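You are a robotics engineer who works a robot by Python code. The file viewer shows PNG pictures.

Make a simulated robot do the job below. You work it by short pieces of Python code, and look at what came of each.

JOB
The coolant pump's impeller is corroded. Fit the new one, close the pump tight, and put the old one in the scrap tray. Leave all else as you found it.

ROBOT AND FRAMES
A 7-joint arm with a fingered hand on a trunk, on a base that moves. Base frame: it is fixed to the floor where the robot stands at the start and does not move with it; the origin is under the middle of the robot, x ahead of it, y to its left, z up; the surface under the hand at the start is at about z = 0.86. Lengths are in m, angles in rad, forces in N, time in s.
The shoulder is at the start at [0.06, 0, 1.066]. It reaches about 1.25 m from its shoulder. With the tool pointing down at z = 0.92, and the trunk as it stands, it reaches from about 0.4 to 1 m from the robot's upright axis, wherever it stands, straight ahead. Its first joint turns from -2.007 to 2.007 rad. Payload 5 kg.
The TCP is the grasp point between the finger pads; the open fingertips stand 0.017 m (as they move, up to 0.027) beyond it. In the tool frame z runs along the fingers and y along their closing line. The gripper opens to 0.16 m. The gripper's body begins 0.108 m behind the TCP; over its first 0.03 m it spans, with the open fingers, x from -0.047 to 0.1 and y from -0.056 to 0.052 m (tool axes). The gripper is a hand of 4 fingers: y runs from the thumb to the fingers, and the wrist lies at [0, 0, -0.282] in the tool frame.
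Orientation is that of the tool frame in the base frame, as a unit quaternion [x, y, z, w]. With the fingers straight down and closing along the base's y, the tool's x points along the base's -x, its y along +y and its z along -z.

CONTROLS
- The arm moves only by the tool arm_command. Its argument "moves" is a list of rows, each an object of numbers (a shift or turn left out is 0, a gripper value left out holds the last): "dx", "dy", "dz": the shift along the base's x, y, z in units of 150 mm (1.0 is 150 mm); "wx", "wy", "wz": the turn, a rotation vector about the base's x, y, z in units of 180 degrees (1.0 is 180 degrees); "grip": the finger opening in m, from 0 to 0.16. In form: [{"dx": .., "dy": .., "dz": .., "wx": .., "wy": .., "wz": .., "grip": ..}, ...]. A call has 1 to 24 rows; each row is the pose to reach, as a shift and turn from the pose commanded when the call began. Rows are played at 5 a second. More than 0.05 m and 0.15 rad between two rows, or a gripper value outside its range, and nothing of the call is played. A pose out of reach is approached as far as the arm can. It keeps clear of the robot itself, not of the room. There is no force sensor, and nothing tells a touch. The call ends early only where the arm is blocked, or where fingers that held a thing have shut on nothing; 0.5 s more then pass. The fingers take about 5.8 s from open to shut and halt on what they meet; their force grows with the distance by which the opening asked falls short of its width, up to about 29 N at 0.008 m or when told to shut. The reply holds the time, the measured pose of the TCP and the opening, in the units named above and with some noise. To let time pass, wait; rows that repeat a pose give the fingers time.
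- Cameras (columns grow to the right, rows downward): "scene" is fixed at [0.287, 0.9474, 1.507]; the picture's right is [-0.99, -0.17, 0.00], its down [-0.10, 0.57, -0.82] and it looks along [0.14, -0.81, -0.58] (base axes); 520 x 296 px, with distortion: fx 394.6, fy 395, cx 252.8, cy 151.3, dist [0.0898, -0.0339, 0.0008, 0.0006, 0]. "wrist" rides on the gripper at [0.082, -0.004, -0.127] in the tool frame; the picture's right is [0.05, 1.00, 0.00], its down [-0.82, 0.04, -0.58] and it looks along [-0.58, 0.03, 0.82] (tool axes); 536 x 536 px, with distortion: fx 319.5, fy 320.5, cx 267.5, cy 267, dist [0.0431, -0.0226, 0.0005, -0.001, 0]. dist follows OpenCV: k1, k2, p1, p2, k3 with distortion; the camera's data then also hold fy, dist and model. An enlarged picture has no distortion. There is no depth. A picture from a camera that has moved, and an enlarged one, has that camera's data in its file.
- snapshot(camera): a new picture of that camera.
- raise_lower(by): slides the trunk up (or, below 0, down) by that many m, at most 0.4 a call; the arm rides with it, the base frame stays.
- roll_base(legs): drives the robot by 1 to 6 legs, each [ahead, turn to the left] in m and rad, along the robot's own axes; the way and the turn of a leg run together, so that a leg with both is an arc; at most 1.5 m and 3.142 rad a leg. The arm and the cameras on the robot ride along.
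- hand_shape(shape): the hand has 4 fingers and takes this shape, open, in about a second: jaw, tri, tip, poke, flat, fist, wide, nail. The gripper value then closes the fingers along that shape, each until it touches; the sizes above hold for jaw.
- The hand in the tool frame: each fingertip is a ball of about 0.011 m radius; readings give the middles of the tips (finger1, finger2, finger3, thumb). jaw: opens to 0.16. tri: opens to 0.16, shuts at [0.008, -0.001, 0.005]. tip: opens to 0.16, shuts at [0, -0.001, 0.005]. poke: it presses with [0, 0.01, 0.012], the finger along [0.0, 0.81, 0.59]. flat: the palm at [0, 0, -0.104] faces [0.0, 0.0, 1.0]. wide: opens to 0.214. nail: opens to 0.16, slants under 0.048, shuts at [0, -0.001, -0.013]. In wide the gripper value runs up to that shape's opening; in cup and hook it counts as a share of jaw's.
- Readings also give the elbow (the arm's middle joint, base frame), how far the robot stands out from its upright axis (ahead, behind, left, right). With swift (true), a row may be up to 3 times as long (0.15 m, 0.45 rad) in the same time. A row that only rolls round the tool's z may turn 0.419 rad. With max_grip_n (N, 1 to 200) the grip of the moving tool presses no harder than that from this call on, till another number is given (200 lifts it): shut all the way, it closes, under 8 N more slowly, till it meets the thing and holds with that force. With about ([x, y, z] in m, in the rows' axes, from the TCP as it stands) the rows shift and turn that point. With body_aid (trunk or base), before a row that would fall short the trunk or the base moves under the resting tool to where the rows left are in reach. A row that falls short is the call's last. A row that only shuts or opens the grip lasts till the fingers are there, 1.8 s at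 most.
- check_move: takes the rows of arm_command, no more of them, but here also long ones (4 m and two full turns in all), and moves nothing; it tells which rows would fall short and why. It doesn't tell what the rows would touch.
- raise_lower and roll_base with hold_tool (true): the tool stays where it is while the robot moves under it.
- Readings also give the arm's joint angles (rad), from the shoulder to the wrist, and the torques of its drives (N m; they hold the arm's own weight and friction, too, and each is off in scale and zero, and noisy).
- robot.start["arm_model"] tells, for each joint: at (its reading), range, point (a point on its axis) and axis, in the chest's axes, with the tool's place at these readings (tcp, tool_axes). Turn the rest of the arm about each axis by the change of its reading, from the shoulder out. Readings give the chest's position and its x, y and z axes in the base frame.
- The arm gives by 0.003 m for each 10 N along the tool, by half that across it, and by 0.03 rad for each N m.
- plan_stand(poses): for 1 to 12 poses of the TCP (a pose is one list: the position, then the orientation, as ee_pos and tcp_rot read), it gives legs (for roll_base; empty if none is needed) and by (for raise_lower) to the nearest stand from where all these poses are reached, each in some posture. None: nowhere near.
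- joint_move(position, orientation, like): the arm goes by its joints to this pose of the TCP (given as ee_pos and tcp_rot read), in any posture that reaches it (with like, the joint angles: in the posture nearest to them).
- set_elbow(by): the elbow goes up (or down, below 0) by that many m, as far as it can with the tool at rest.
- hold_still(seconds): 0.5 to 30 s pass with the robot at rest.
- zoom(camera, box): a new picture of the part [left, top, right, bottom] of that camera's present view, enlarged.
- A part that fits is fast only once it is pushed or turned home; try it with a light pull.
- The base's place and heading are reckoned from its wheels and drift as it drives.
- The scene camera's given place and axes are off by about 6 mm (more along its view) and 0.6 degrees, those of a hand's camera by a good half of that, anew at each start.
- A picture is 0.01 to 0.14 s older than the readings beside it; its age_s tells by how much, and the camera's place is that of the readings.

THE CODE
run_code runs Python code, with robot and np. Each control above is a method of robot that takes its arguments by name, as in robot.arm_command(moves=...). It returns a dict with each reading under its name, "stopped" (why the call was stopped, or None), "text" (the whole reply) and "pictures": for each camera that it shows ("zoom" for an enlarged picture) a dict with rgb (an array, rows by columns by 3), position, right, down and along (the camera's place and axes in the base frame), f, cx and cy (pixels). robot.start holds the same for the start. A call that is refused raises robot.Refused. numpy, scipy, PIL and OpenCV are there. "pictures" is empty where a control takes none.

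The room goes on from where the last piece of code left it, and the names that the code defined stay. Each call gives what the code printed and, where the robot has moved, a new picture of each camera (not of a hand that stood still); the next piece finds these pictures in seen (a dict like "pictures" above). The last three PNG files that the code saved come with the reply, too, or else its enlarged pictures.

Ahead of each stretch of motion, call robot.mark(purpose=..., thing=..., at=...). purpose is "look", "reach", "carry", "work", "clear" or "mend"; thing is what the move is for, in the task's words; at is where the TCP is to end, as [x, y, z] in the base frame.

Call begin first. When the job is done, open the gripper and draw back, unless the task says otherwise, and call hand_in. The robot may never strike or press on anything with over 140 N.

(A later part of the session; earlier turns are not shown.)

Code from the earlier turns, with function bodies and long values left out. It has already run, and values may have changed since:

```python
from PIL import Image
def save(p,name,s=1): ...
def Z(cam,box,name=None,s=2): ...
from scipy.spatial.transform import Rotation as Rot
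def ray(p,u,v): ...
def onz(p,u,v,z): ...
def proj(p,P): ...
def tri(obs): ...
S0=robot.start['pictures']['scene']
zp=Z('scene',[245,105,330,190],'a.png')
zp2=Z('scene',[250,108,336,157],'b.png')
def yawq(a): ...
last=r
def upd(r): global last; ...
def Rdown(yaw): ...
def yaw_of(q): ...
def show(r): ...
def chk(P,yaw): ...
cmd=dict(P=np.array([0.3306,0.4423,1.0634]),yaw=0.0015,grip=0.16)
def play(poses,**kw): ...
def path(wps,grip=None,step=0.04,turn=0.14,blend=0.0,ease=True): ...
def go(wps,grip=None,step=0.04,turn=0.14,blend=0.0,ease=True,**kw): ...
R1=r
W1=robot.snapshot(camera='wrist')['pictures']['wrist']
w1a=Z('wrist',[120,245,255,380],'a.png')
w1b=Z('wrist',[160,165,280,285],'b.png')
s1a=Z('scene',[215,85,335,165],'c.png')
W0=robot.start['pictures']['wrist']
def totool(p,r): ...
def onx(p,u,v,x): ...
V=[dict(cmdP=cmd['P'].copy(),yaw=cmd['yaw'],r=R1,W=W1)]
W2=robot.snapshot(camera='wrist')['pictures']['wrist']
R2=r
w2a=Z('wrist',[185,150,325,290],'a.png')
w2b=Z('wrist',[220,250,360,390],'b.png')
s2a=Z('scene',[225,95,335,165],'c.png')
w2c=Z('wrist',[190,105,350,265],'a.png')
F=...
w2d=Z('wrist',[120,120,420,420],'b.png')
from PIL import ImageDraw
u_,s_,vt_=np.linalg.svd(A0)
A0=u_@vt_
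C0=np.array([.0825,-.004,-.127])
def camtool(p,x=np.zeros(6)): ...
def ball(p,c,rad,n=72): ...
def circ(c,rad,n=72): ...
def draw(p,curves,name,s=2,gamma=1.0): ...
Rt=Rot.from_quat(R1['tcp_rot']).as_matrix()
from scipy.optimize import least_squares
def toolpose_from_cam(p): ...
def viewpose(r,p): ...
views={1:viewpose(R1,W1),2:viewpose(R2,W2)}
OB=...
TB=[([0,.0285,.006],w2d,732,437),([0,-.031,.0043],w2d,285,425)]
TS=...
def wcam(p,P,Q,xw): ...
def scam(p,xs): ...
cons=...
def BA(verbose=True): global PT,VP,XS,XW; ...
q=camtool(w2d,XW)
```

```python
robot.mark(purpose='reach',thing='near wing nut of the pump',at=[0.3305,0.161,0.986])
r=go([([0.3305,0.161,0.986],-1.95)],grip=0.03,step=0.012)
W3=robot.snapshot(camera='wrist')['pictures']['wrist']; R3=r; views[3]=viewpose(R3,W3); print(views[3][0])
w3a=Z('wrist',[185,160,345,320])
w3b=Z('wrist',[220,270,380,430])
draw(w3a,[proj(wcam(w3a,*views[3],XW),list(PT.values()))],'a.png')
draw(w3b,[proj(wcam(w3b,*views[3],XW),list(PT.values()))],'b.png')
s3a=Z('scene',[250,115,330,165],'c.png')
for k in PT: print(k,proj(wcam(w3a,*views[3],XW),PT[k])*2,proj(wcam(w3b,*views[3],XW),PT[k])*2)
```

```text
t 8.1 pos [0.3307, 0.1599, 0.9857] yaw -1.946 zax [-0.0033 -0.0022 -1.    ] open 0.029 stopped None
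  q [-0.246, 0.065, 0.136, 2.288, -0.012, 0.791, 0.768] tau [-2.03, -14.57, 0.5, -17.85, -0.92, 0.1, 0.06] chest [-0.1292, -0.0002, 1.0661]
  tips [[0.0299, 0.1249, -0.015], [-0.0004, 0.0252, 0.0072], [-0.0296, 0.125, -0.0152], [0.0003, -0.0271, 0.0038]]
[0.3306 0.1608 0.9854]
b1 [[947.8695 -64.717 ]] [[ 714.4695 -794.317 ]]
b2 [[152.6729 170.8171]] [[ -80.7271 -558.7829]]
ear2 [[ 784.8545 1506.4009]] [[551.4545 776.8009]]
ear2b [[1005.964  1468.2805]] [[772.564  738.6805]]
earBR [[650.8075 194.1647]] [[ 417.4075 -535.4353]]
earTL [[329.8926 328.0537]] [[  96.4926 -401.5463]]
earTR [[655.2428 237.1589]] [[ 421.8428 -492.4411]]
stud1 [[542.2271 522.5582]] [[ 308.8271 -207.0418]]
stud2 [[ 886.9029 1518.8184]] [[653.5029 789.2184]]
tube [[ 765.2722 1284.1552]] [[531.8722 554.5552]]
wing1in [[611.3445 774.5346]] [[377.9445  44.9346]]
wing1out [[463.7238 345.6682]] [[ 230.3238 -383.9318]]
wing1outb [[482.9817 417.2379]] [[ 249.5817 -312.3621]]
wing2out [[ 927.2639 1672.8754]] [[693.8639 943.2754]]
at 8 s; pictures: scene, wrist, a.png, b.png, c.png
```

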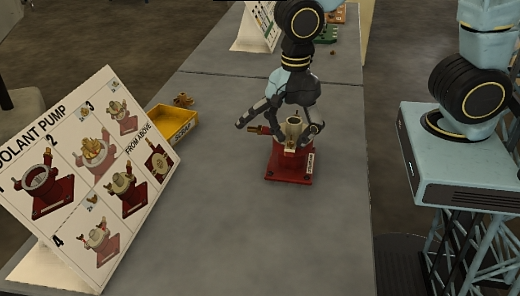

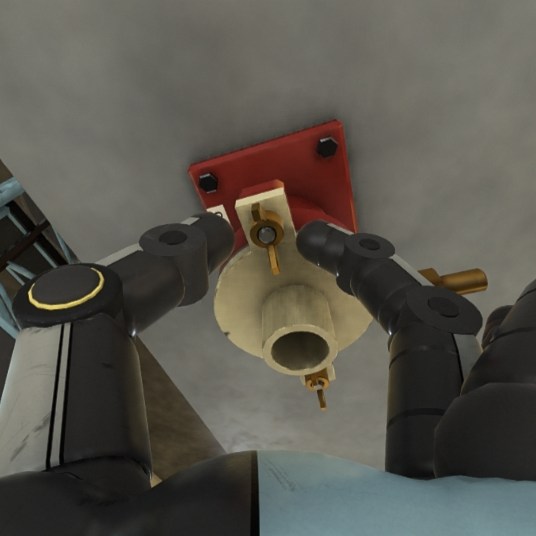

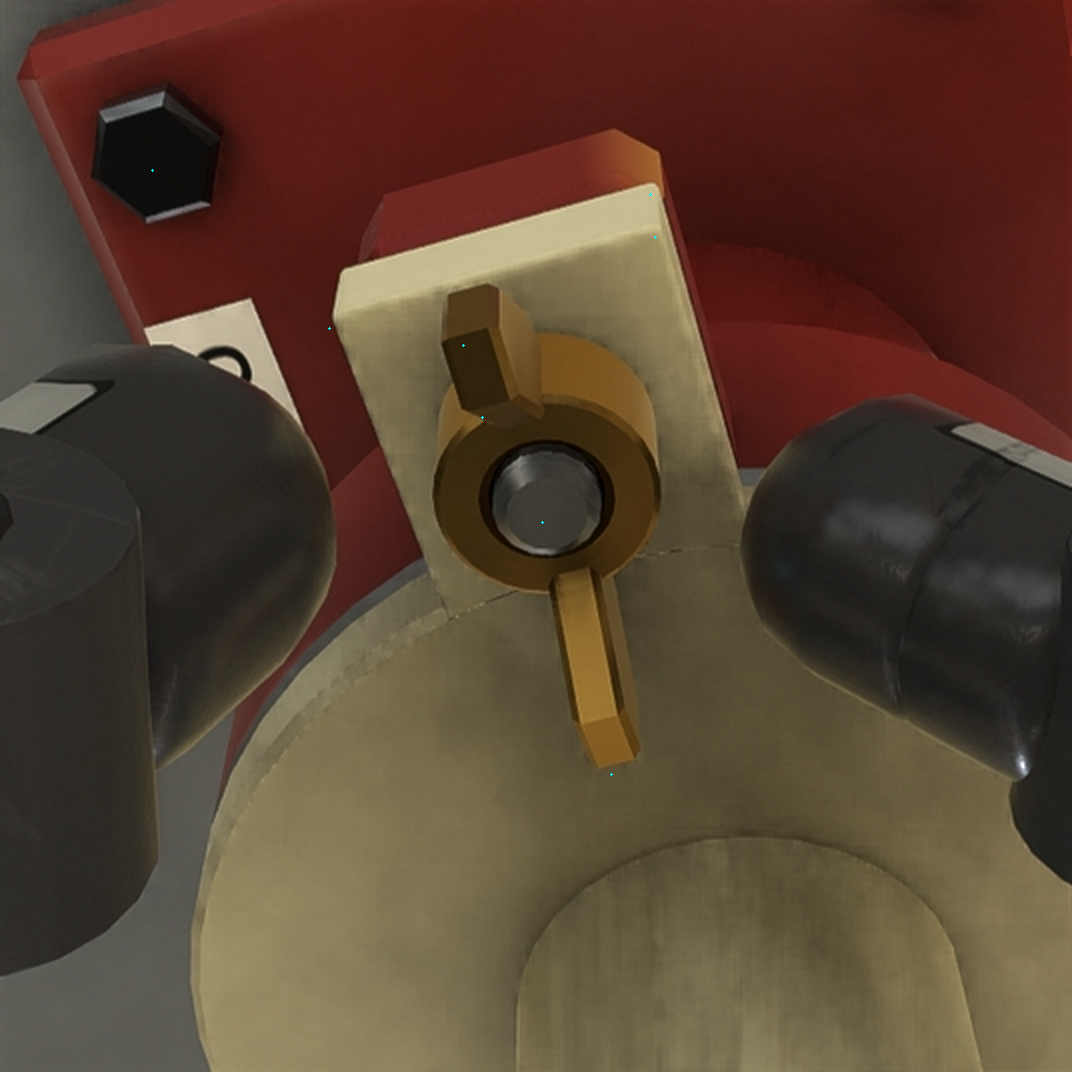

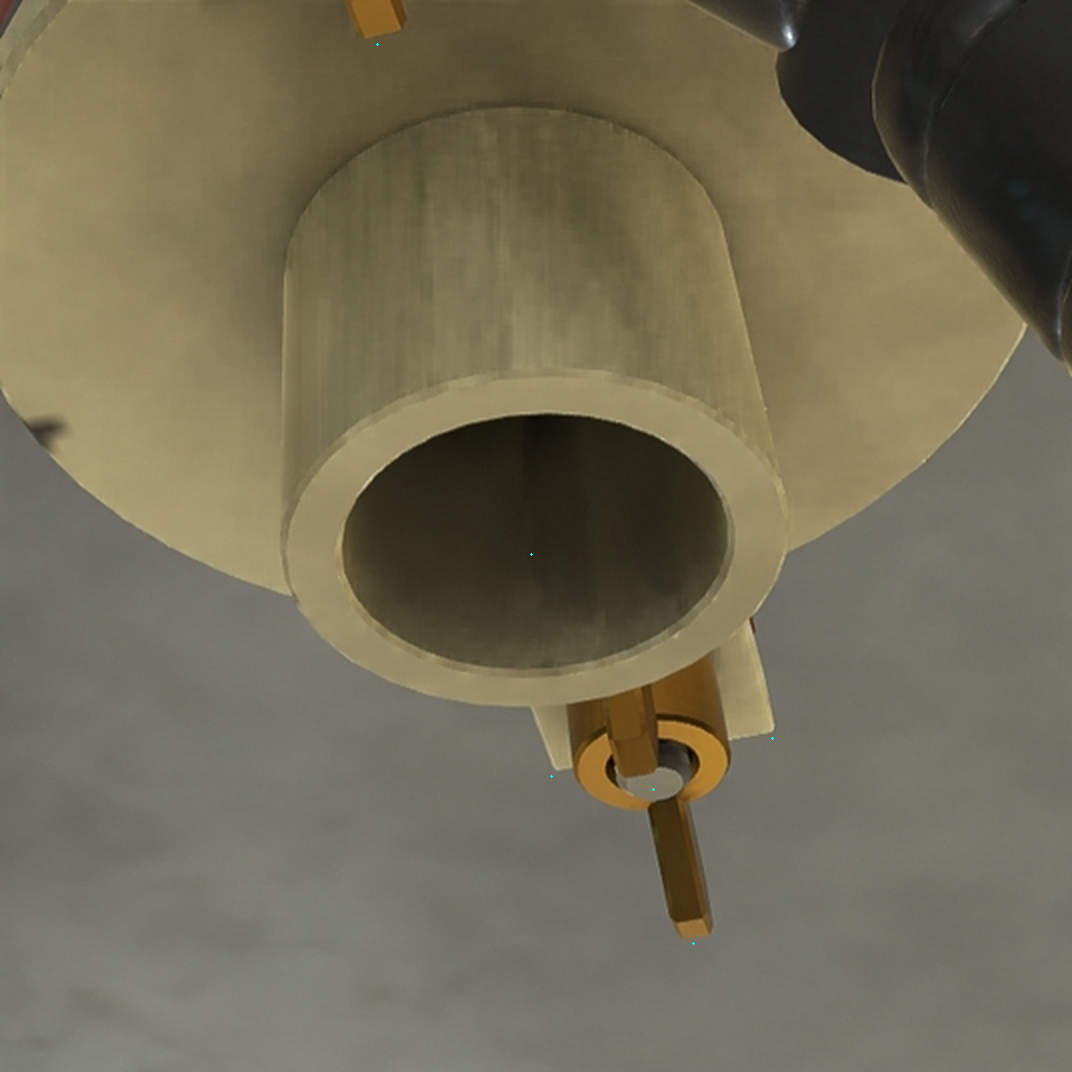

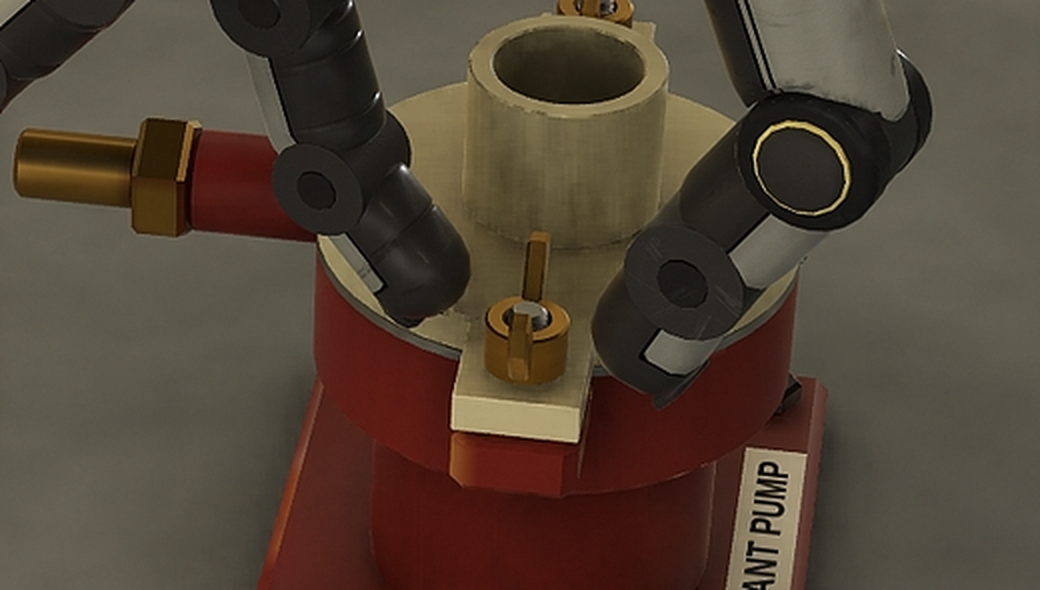

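```python
OB+=[('b2',3,w3a,157,161),('earBR',3,w3a,656,184),('earTL',3,w3a,335,318),('earTR',3,w3a,663,226),('stud1',3,w3a,547,512),('wing1in',3,w3a,614,765),('wing1out',3,w3a,467,334),('wing1outb',3,w3a,486,407),
('ear2',3,w3b,555,770),('ear2b',3,w3b,774,731),('stud2',3,w3b,654,783),('tube',3,w3b,535,548),('wing2out',3,w3b,694,936)]
TS+=[(3,[0,.025,.0063],s3a,418,267),(3,[0,-.0275,.004],s3a,656,331)]
BA()
q=wcam(w3a,*VP[3],XW)
for zz in (.974,.975,.976): print(onz(q,433/2,495/2,zz),onz(q,661/2,492/2,zz),onz(q,547/2,498/2,zz), onz(q,480/2,498/2,zz),onz(q,614/2,498/2,zz), onz(q,492/2,500/2,zz),onz(q,603/2,500/2,zz))
print(VP[3][0])
```

```text
XW [-0.0028 -0.0008 -0.0017 -0.0064 -0.0023 -0.0063] [0.0006 0.0006 0.0008 0.0024 0.0024 0.0036]
XS [ 0.0009 -0.0019 -0.0125 -0.0042 -0.0044 -0.0032]
cost 20.503807899311525 85
b1 [0.3766 0.1613 0.8793] [0.0006 0.0007 0.0011]
b2 [0.2852 0.164  0.8792] [0.0005 0.0006 0.0011]
ear2 [0.3136 0.0194 0.9645] [0.0007 0.0012 0.0009]
ear2b [0.3394 0.0186 0.9645] [0.0007 0.0013 0.0009]
earBR [0.344  0.1739 0.9556] [0.0004 0.0006 0.0008]
earTL [0.3185 0.1749 0.9646] [0.0004 0.0006 0.0008]
earTR [0.3441 0.1742 0.9645] [0.0004 0.0006 0.0007]
stud1 [0.3307 0.1607 0.9771] [0.0004 0.0006 0.0008]
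stud2 [0.3268 0.0322 0.9771] [0.0007 0.0012 0.0008]
tube [0.3289 0.0964 0.9966] [0.0005 0.0009 0.0008]
wing1in [0.3301 0.1423 0.9845] [0.0004 0.0007 0.0008]
wing1out [0.3313 0.1792 0.9842] [0.0004 0.0006 0.0008]
wing1outb [0.331  0.1744 0.9856] [0.0004 0.0006 0.0009]
wing2out [0.3263 0.0148 0.9848] [0.0007 0.0016 0.001 ]
[('wing1outb', 1, array([-5. ,  1.3]))]
[0.3226 0.1631 0.974 ] [0.3388 0.158  0.974 ] [0.3306 0.1602 0.974 ] [0.3258 0.1617 0.974 ] [0.3354 0.1586 0.974 ] [0.3266 0.1613 0.974 ] [0.3345 0.1587 0.974 ]
[0.3228 0.1636 0.975 ] [0.339  0.1585 0.975 ] [0.3308 0.1607 0.975 ] [0.326  0.1623 0.975 ] [0.3355 0.1591 0.975 ] [0.3268 0.1618 0.975 ] [0.3347 0.1592 0.975 ]
[0.323  0.1641 0.976 ] [0.3391 0.1591 0.976 ] [0.3309 0.1612 0.976 ] [0.3262 0.1628 0.976 ] [0.3356 0.1597 0.976 ] [0.327  0.1624 0.976 ] [0.3348 0.1598 0.976 ]
[0.3304 0.1605 0.9856]
at 8 s; pictures: none, as the robot has not moved
```

```python
N1=np.array([0.3307,0.1610]); 
def at(N,z): return np.r_[N,z]
robot.mark(purpose='work',thing='near wing nut: loosen',at=[*N1,0.983])
r=play([(at(N1,.983),-1.95,0.022),(at(N1,.983),-1.95,0.006)],max_grip_n=25); show(r)
r=go([(at(N1,.983),-1.7)],turn=.125,ease=False)
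wa=Z('wrist',[185,160,345,320],'a.png')
r=go([(at(N1,.9835),-0.68)],turn=.145,ease=False)
R4=r; W4=robot.snapshot(camera='wrist')['pictures']['wrist']
w4a=Z('wrist',[185,160,345,320],'b.png')
s4a=Z('scene',[250,115,330,165],'c.png')
```

```text
t 10.0 pos [0.3327, 0.1608, 0.987] yaw -1.945 zax [ 0.  0. -1.] open 0.0118 stopped None
  q [-0.246, 0.065, 0.136, 2.286, -0.012, 0.791, 0.768] tau [-2.44, -11.6, 0.71, -12.53, -0.31, 1.21, -0.07] chest [-0.1293, -0.0005, 1.0662]
  tips [[0.0298, 0.11, -0.0035], [0.0002, 0.0116, 0.0024], [-0.0301, 0.1098, -0.0032], [0.0, -0.0089, -0.0005]]
t 10.9 pos [0.3327, 0.161, 0.9872] yaw -1.702 zax [ 0.0028 -0.0002 -1.    ] open 0.0108 stopped None
  q [-0.234, 0.065, 0.15, 2.288, -0.014, 0.787, 0.525] tau [-3.0, -12.59, 1.49, -12.25, -0.42, 0.98, 0.09] chest [-0.1294, -0.0004, 1.0661]
  tips [[0.0292, 0.0997, 0.0016], [0.0002, 0.0116, 0.0024], [-0.0301, 0.1002, 0.0019], [0.0, -0.0089, -0.0005]]
t 13.0 pos [0.3322, 0.1618, 0.9874] yaw -0.683 zax [ 0.0032  0.0031 -1.    ] open 0.0107 stopped None
  q [-0.183, 0.063, 0.202, 2.288, -0.017, 0.787, -0.49] tau [-0.96, -12.15, 0.18, -13.16, -1.15, 1.2, 0.05] chest [-0.1294, -0.0001, 1.0661]
  tips [[0.0297, 0.0943, 0.0042], [0.0002, 0.0116, 0.0024], [-0.0302, 0.0934, 0.0039], [0.0, -0.0089, -0.0005]]
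at 13 s; pictures: scene, wrist, a.png, b.png, c.png
```

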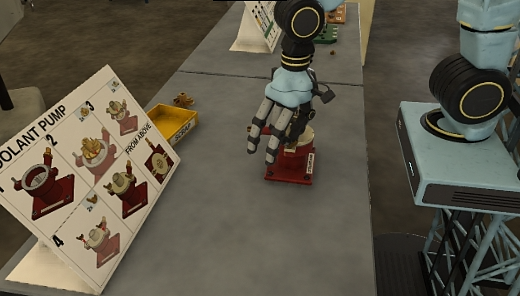

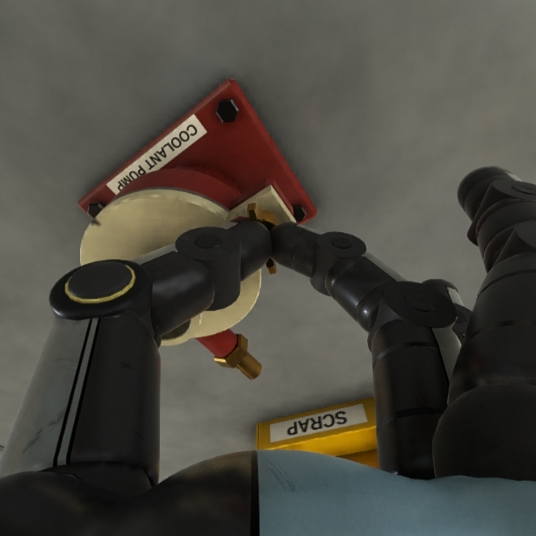

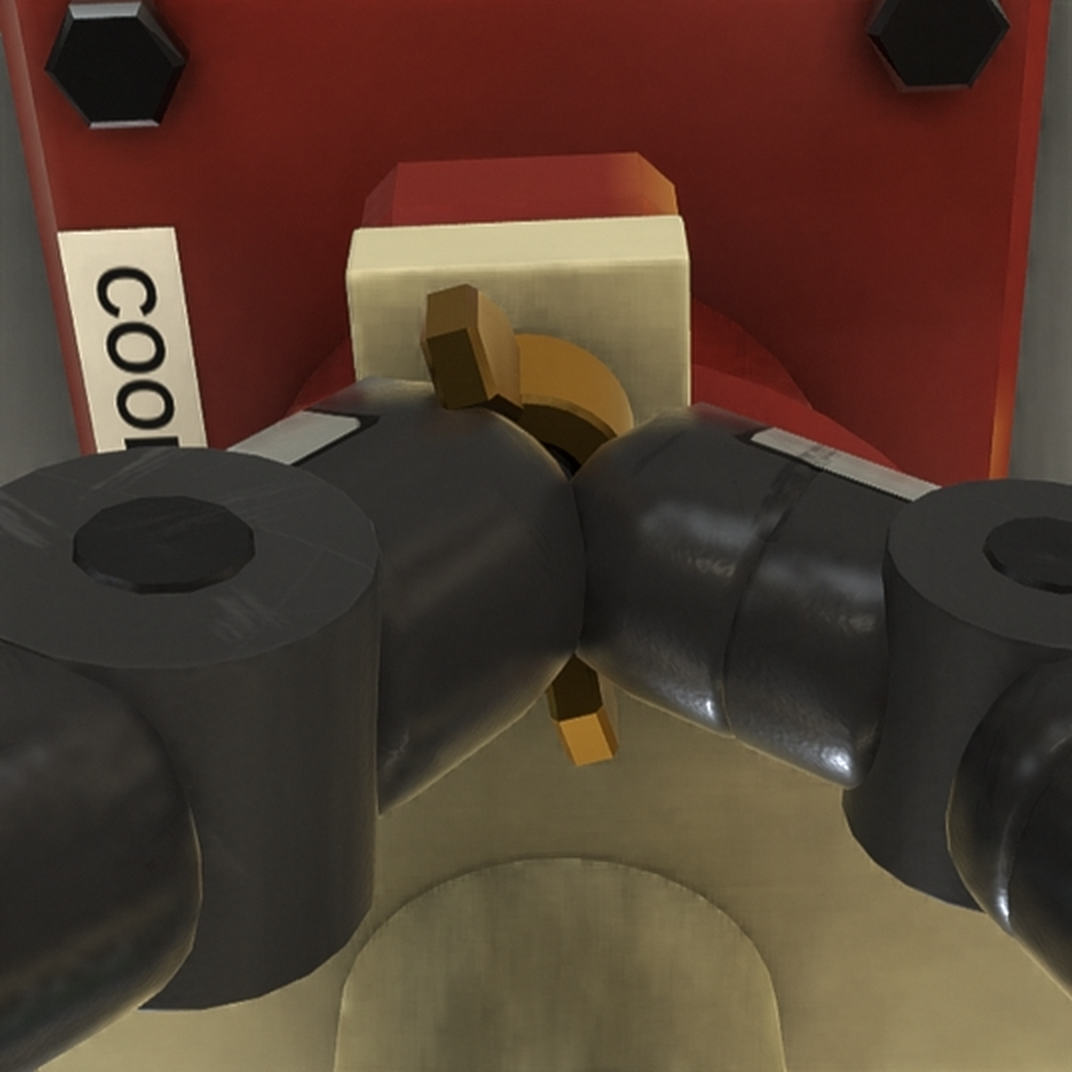

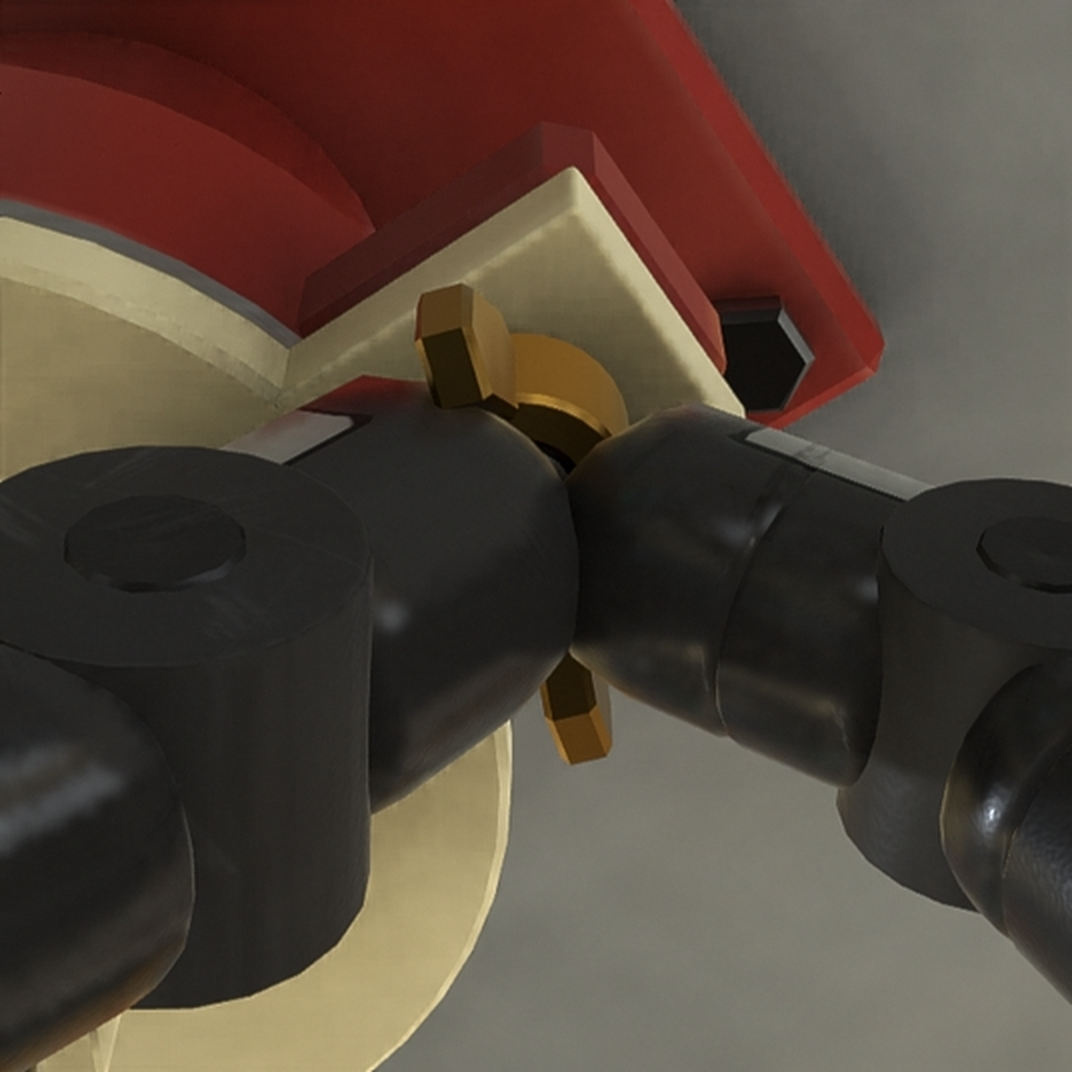

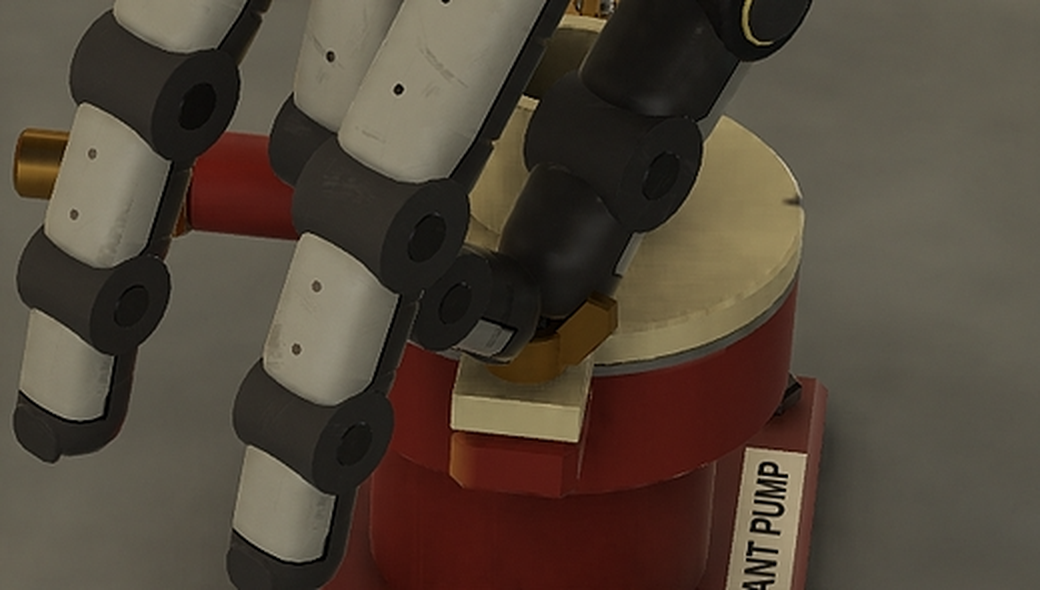

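```python
def thumb_tcp(N,ang,rad,z,yaw,g):
    T=np.r_[N+rad*np.array([np.cos(ang),np.sin(ang)]),z]
    return T+(g/2+.013)*np.array([-np.sin(yaw),np.cos(yaw),0])
G=0.042
robot.mark(purpose='work',thing='near wing nut: spin it up the stud',at=[0.35,0.14,0.987])
r=play([(cmd['P'],cmd['yaw'],G)],max_grip_n=200); show(r)
rows=[]; a0=cmd['yaw']-np.pi/2
for t in np.linspace(0,1,8)[1:]:
    y=-0.68+t*(-1.6+.68); rows.append((thumb_tcp(N1,a0+t*t*.6,max(.024,.034-.03*t),.985,y,G),y,None))
ang=a0+.6
a_end=np.radians(-135+720)
n=int(np.ceil((a_end-ang)/.5))
for t in np.linspace(0,1,n+1)[1:]:
    rows.append((thumb_tcp(N1,ang+t*(a_end-ang),.024,.985+.002*t,-1.6,G),-1.6,None))
ang=a_end
print(len(rows))
r=play(rows[:7]); show(r)
r=play(rows[7:]); show(r); R5=r
w5a=Z('wrist',[170,150,350,330],'a.png')
s5a=Z('scene',[250,115,330,165],'b.png')
```

```text
t 14.3 pos [0.333, 0.1599, 0.983] yaw -0.683 zax [ 0.0032  0.0031 -1.    ] open 0.0429 stopped None
  q [-0.183, 0.066, 0.202, 2.293, -0.017, 0.778, -0.49] tau [-1.46, -14.18, 0.6, -18.94, -0.87, 0.23, 0.13] chest [-0.1293, -0.0003, 1.0661]
  tips [[0.0308, 0.1255, -0.015], [0.0003, 0.0317, 0.007], [-0.0302, 0.1258, -0.0142], [0.0, -0.0352, 0.0042]]
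31
t 16.1 pos [0.3633, 0.1346, 0.9843] yaw -1.605 zax [-0.0028  0.0029 -1.    ] open 0.0427 stopped None
  q [-0.195, 0.106, 0.108, 2.241, -0.01, 0.798, 0.347] tau [-2.09, -15.34, 0.19, -18.88, -0.8, 0.14, -0.04] chest [-0.1293, -0.0003, 1.0661]
  tips [[0.0302, 0.1234, -0.013], [0.0003, 0.0317, 0.007], [-0.0301, 0.1232, -0.013], [-0.0002, -0.0333, 0.0043]]
t 21.3 pos [0.3473, 0.1427, 0.9854] yaw -1.602 zax [-0.0042  0.0043 -1.    ] open 0.0434 stopped None
  q [-0.218, 0.08, 0.112, 2.267, -0.005, 0.796, 0.365] tau [-1.78, -14.67, -0.31, -20.18, -0.91, -0.63, 0.13] chest [-0.1296, -0.0002, 1.0661]
  tips [[0.0302, 0.1234, -0.013], [0.0003, 0.0317, 0.007], [-0.0301, 0.1232, -0.013], [0.0001, -0.0368, 0.0045]]
at 21 s; pictures: scene, wrist, a.png, b.png
```

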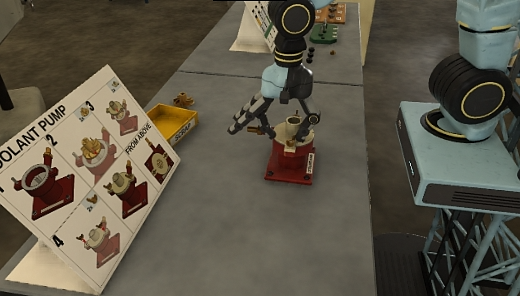

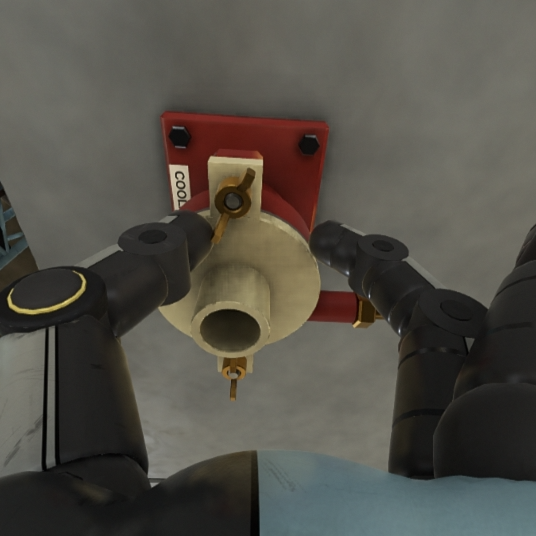

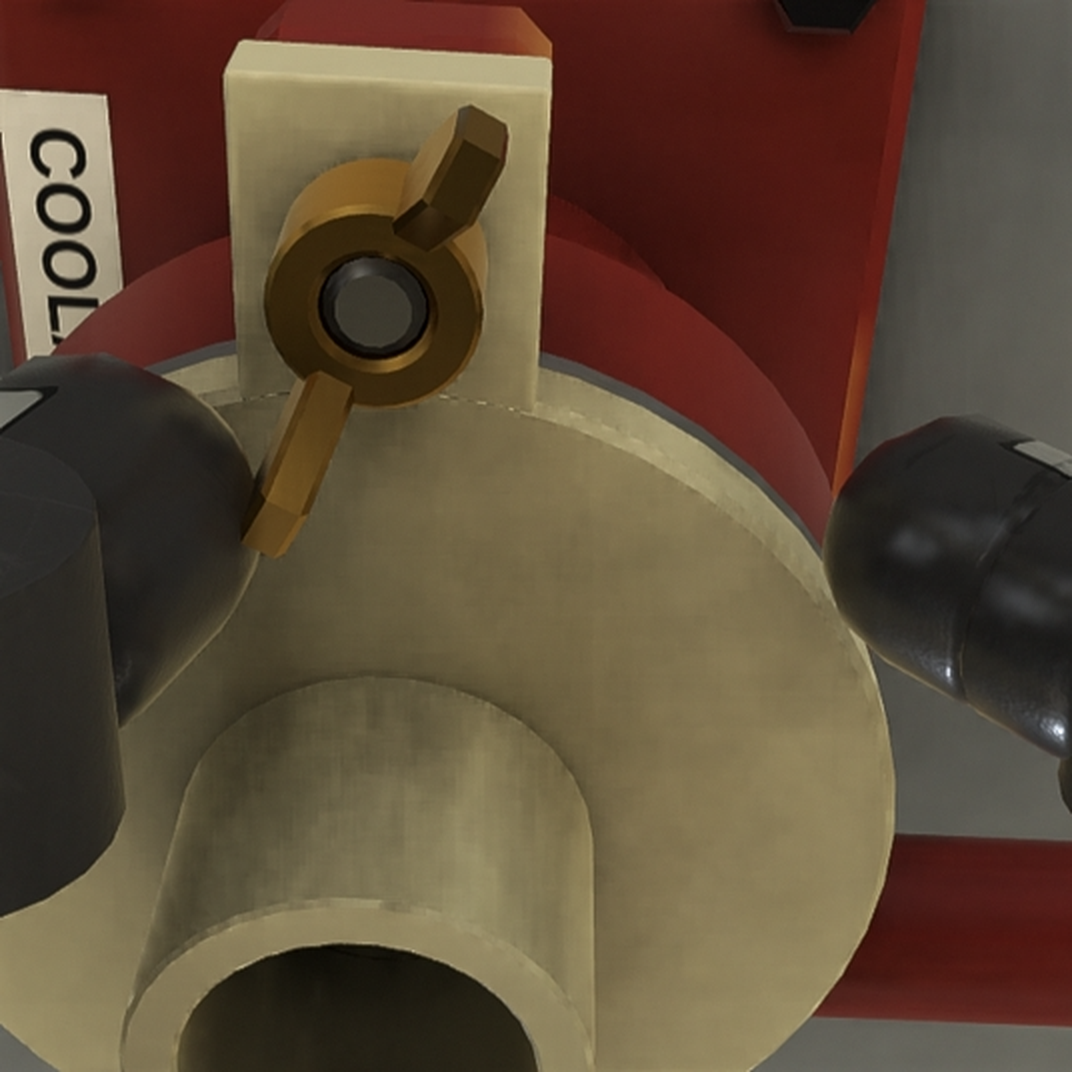

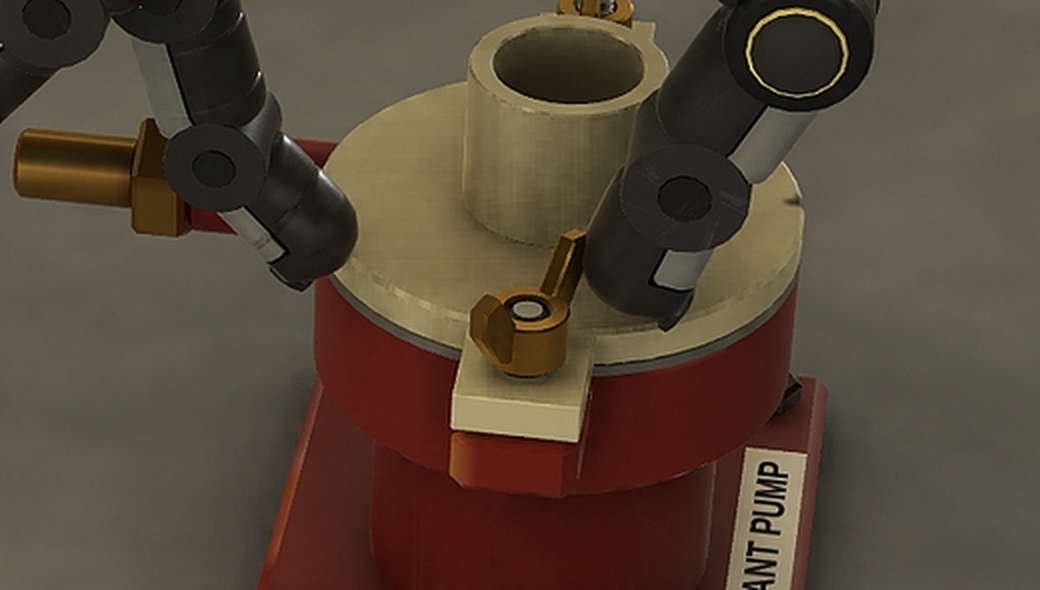

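```python
def curcam(p,r=None):
    return wcam(p,*viewpose(r or last,p),XW)
def wz(P,half,name=None,pts=None,gamma=1.0):
    W=robot.snapshot(camera='wrist')['pictures']['wrist']; u,v=proj(curcam(W),P)[0]
    u=min(max(u,half),536-half); v=min(max(v,half),536-half)
    z=Z('wrist',[int(u-half),int(v-half),int(u-half)+2*half,int(v-half)+2*half]); q=curcam(z)
    if name: draw(z,[proj(q,c) for c in (pts or [])],name,gamma=gamma)
    return q
def sz(P,half,name=None,pts=None):
    u,v=proj(scam(S0,XS),P)[0]; h=int(half*296/520)
    z=Z('scene',[int(u-half),int(v-h),int(u-half)+2*half,int(v-h)+2*h]); q=scam(z,XS)
    if name: draw(z,[proj(q,c) for c in (pts or [])],name)
    return q
def mont(ps,name,cols=2):
    ims=[p['rgb'] for p in ps]; h=max(i.shape[0] for i in ims); w=max(i.shape[1] for i in ims)
    rws=(len(ims)+cols-1)//cols; M=np.zeros((rws*h,cols*w,3),np.uint8)
    for k,i in enumerate(ims): M[k//cols*h:k//cols*h+i.shape[0],k%cols*w:k%cols*w+i.shape[1]]=i
    Image.fromarray(M).save(name)
def spin(N,dang,z1,rad=.022,yaw=-1.6,da=.5):
    global ang
    n=int(np.ceil(abs(dang)/da)); z0=cmd['P'][2]
    rows=[(thumb_tcp(N,ang+t*dang,rad,z0+t*(z1-z0),yaw,G),yaw,None) for t in np.linspace(0,1,n+1)[1:]]
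    r=play(rows); ang+=dang; show(r); return r
ws=[wz(at(N1,.978),50)]; ss=[sz(at(N1,.975),22)]
spin(N1,np.pi,.9875); ws.append(wz(at(N1,.978),50)); ss.append(sz(at(N1,.975),22))
spin(N1,np.pi,.988); ws.append(wz(at(N1,.978),50)); ss.append(sz(at(N1,.975),22))
mont(ws,'a.png',3); mont(ss,'b.png',3)
```

```text
t 23.2 pos [0.3818, 0.1742, 0.9869] yaw -1.599 zax [-0.0028  0.0029 -1.    ] open 0.0403 stopped None
  q [-0.25, 0.154, 0.126, 2.169, -0.023, 0.822, 0.419] tau [-2.31, -16.92, 0.8, -17.09, -0.46, 0.84, 0.03] chest [-0.1292, -0.0004, 1.0661]
  tips [[0.0302, 0.1234, -0.013], [0.0003, 0.0317, 0.007], [-0.0301, 0.1232, -0.013], [0.0, -0.0312, 0.0028]]
t 25.4 pos [0.3495, 0.1436, 0.9868] yaw -1.602 zax [-0.0028  0.0029 -1.    ] open 0.0429 stopped None
  q [-0.223, 0.082, 0.108, 2.262, -0.005, 0.799, 0.368] tau [-1.8, -15.37, -0.09, -18.94, -1.1, -0.35, 0.04] chest [-0.1295, -0.0002, 1.0661]
  tips [[0.0302, 0.1234, -0.013], [0.0003, 0.0317, 0.007], [-0.0301, 0.1232, -0.013], [-0.0002, -0.0356, 0.0051]]
at 26 s; pictures: scene, wrist, a.png, b.png
```

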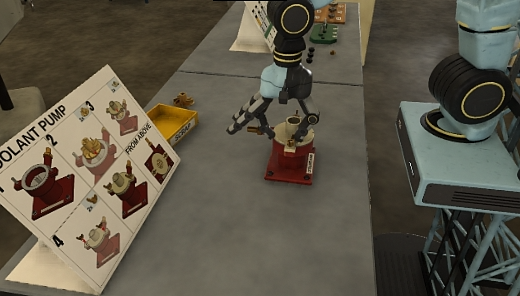

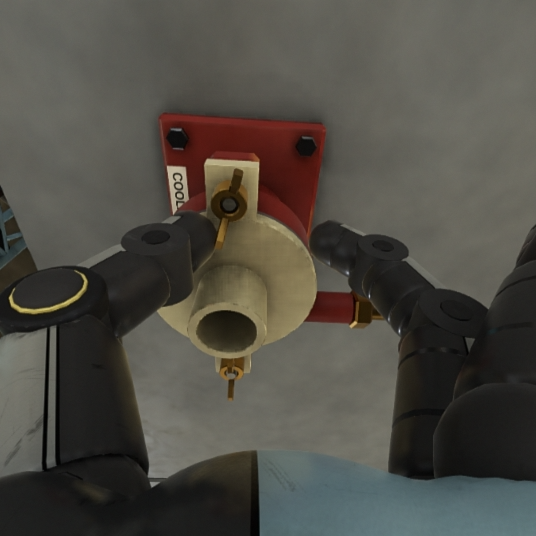

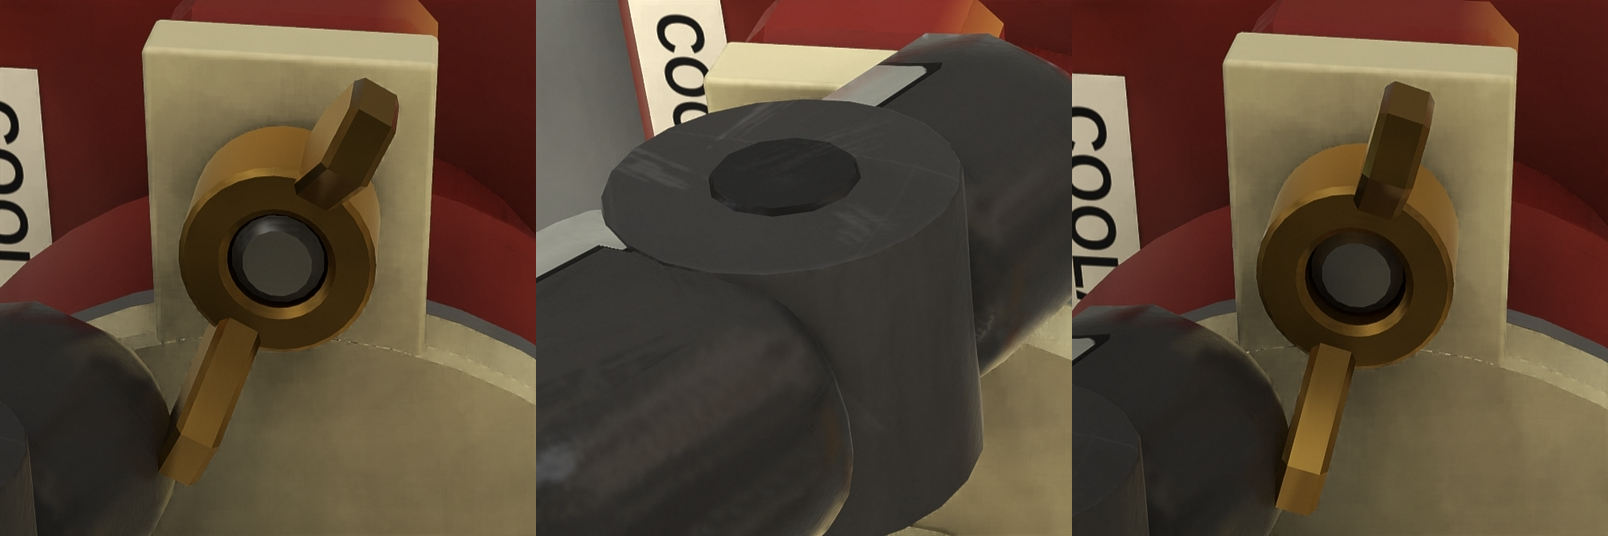

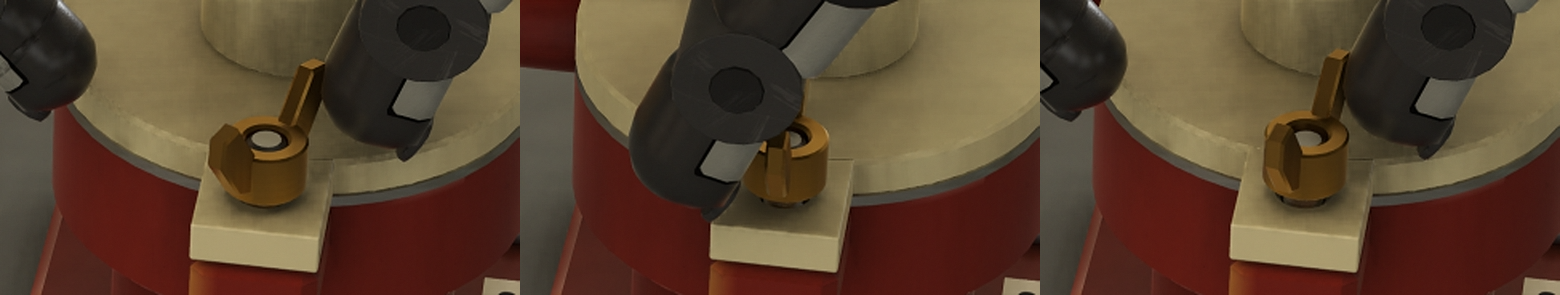

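```python
def crop(p,u,v,h,s,gamma=.7):
    a=(255*(p['rgb']/255.)**gamma).astype(np.uint8)
    return {'rgb':np.array(Image.fromarray(a).crop((u-h,v-h,u+h,v+h)).resize((2*h*s,2*h*s),Image.BICUBIC))}
mont([crop(ss[0],266,160,70,5),crop(ss[2],266,160,70,5)],'a.png')
mont([crop(ws[0],276,250,130,3),crop(ws[2],284,265,130,3)],'b.png')
for q in (ss[0],ws[0],ws[2]): print(proj(q,[at(N1,.977),at(N1,.978)]))
```

```text
[[267.1444 141.9335]
 [267.4    137.7692]]
[[273.7688 265.9887]
 [272.7277 270.829 ]]
[[270.3725 264.2765]
 [269.1976 269.0792]]
at 26 s; pictures: a.png, b.png
```

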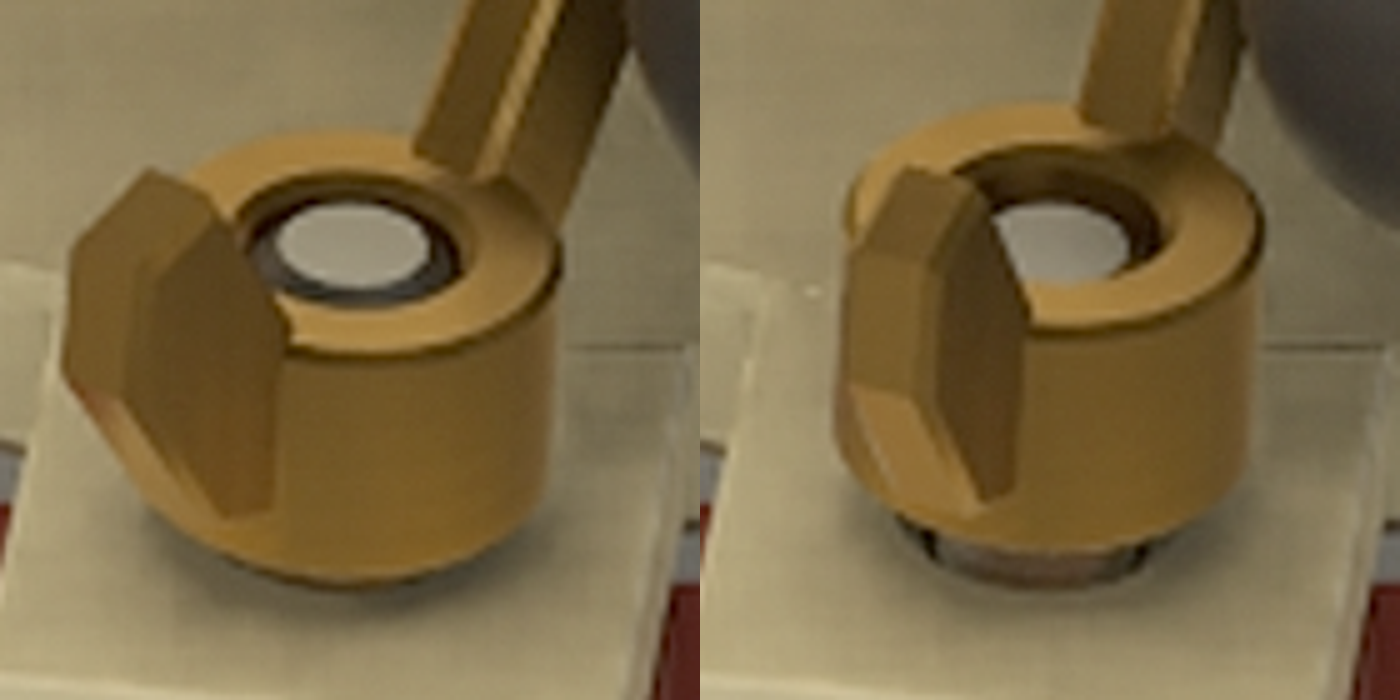

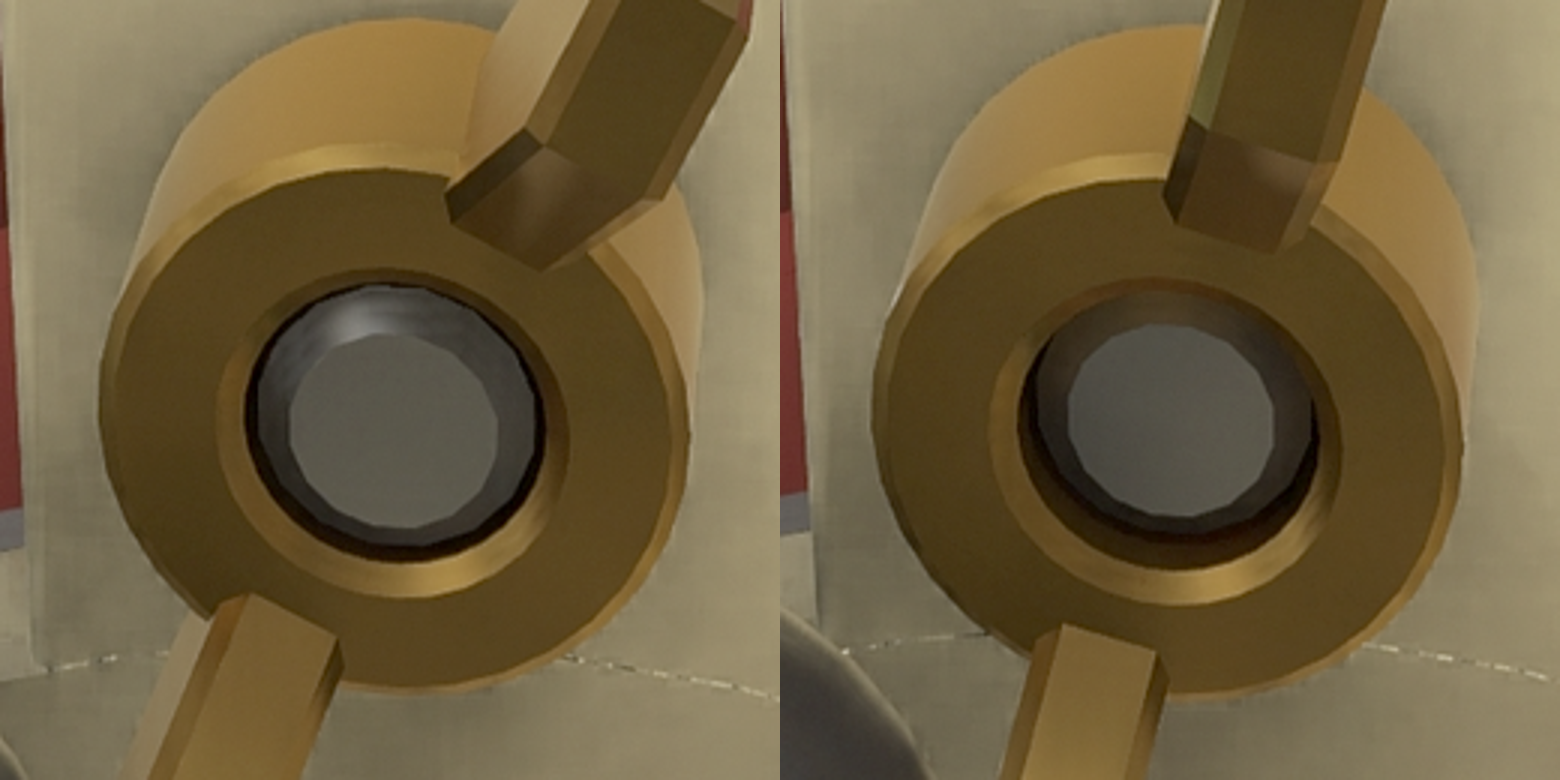

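```python
robot.mark(purpose='work',thing='near wing nut: spin it up the stud',at=[0.349,0.145,0.993])
spin(N1,4*np.pi,.9905,rad=.022,da=.53); ss.append(sz(at(N1,.975),22))
spin(N1,4*np.pi,.993,rad=.022,da=.53); ws.append(wz(at(N1,.98),50,'b.png')); ss.append(sz(at(N1,.975),22))
mont([crop(ss[-2],266,140,70,5),crop(ss[-1],266,140,70,5)],'a.png')
```

```text
t 30.9 pos [0.3491, 0.1447, 0.9897] yaw -1.602 zax [-0.0028  0.0029 -1.    ] open 0.0422 stopped None
  q [-0.23, 0.079, 0.101, 2.26, -0.003, 0.805, 0.365] tau [-1.82, -14.81, -0.28, -19.58, -0.74, 0.24, 0.01] chest [-0.1294, -0.0003, 1.0661]
  tips [[0.0302, 0.1234, -0.013], [0.0003, 0.0317, 0.007], [-0.0301, 0.1232, -0.013], [-0.0007, -0.034, 0.0043]]
t 36.2 pos [0.3484, 0.1449, 0.9942] yaw -1.602 zax [-0.0028  0.0029 -1.    ] open 0.0422 stopped None
  q [-0.236, 0.072, 0.094, 2.255, -0.003, 0.815, 0.365] tau [-1.78, -14.17, 0.28, -19.06, -0.79, 0.12, 0.15] chest [-0.1294, -0.0003, 1.0661]
  tips [[0.0302, 0.1234, -0.013], [0.0003, 0.0317, 0.007], [-0.0301, 0.1232, -0.013], [-0.0007, -0.034, 0.0043]]
at 36 s; pictures: scene, wrist, b.png, a.png
```

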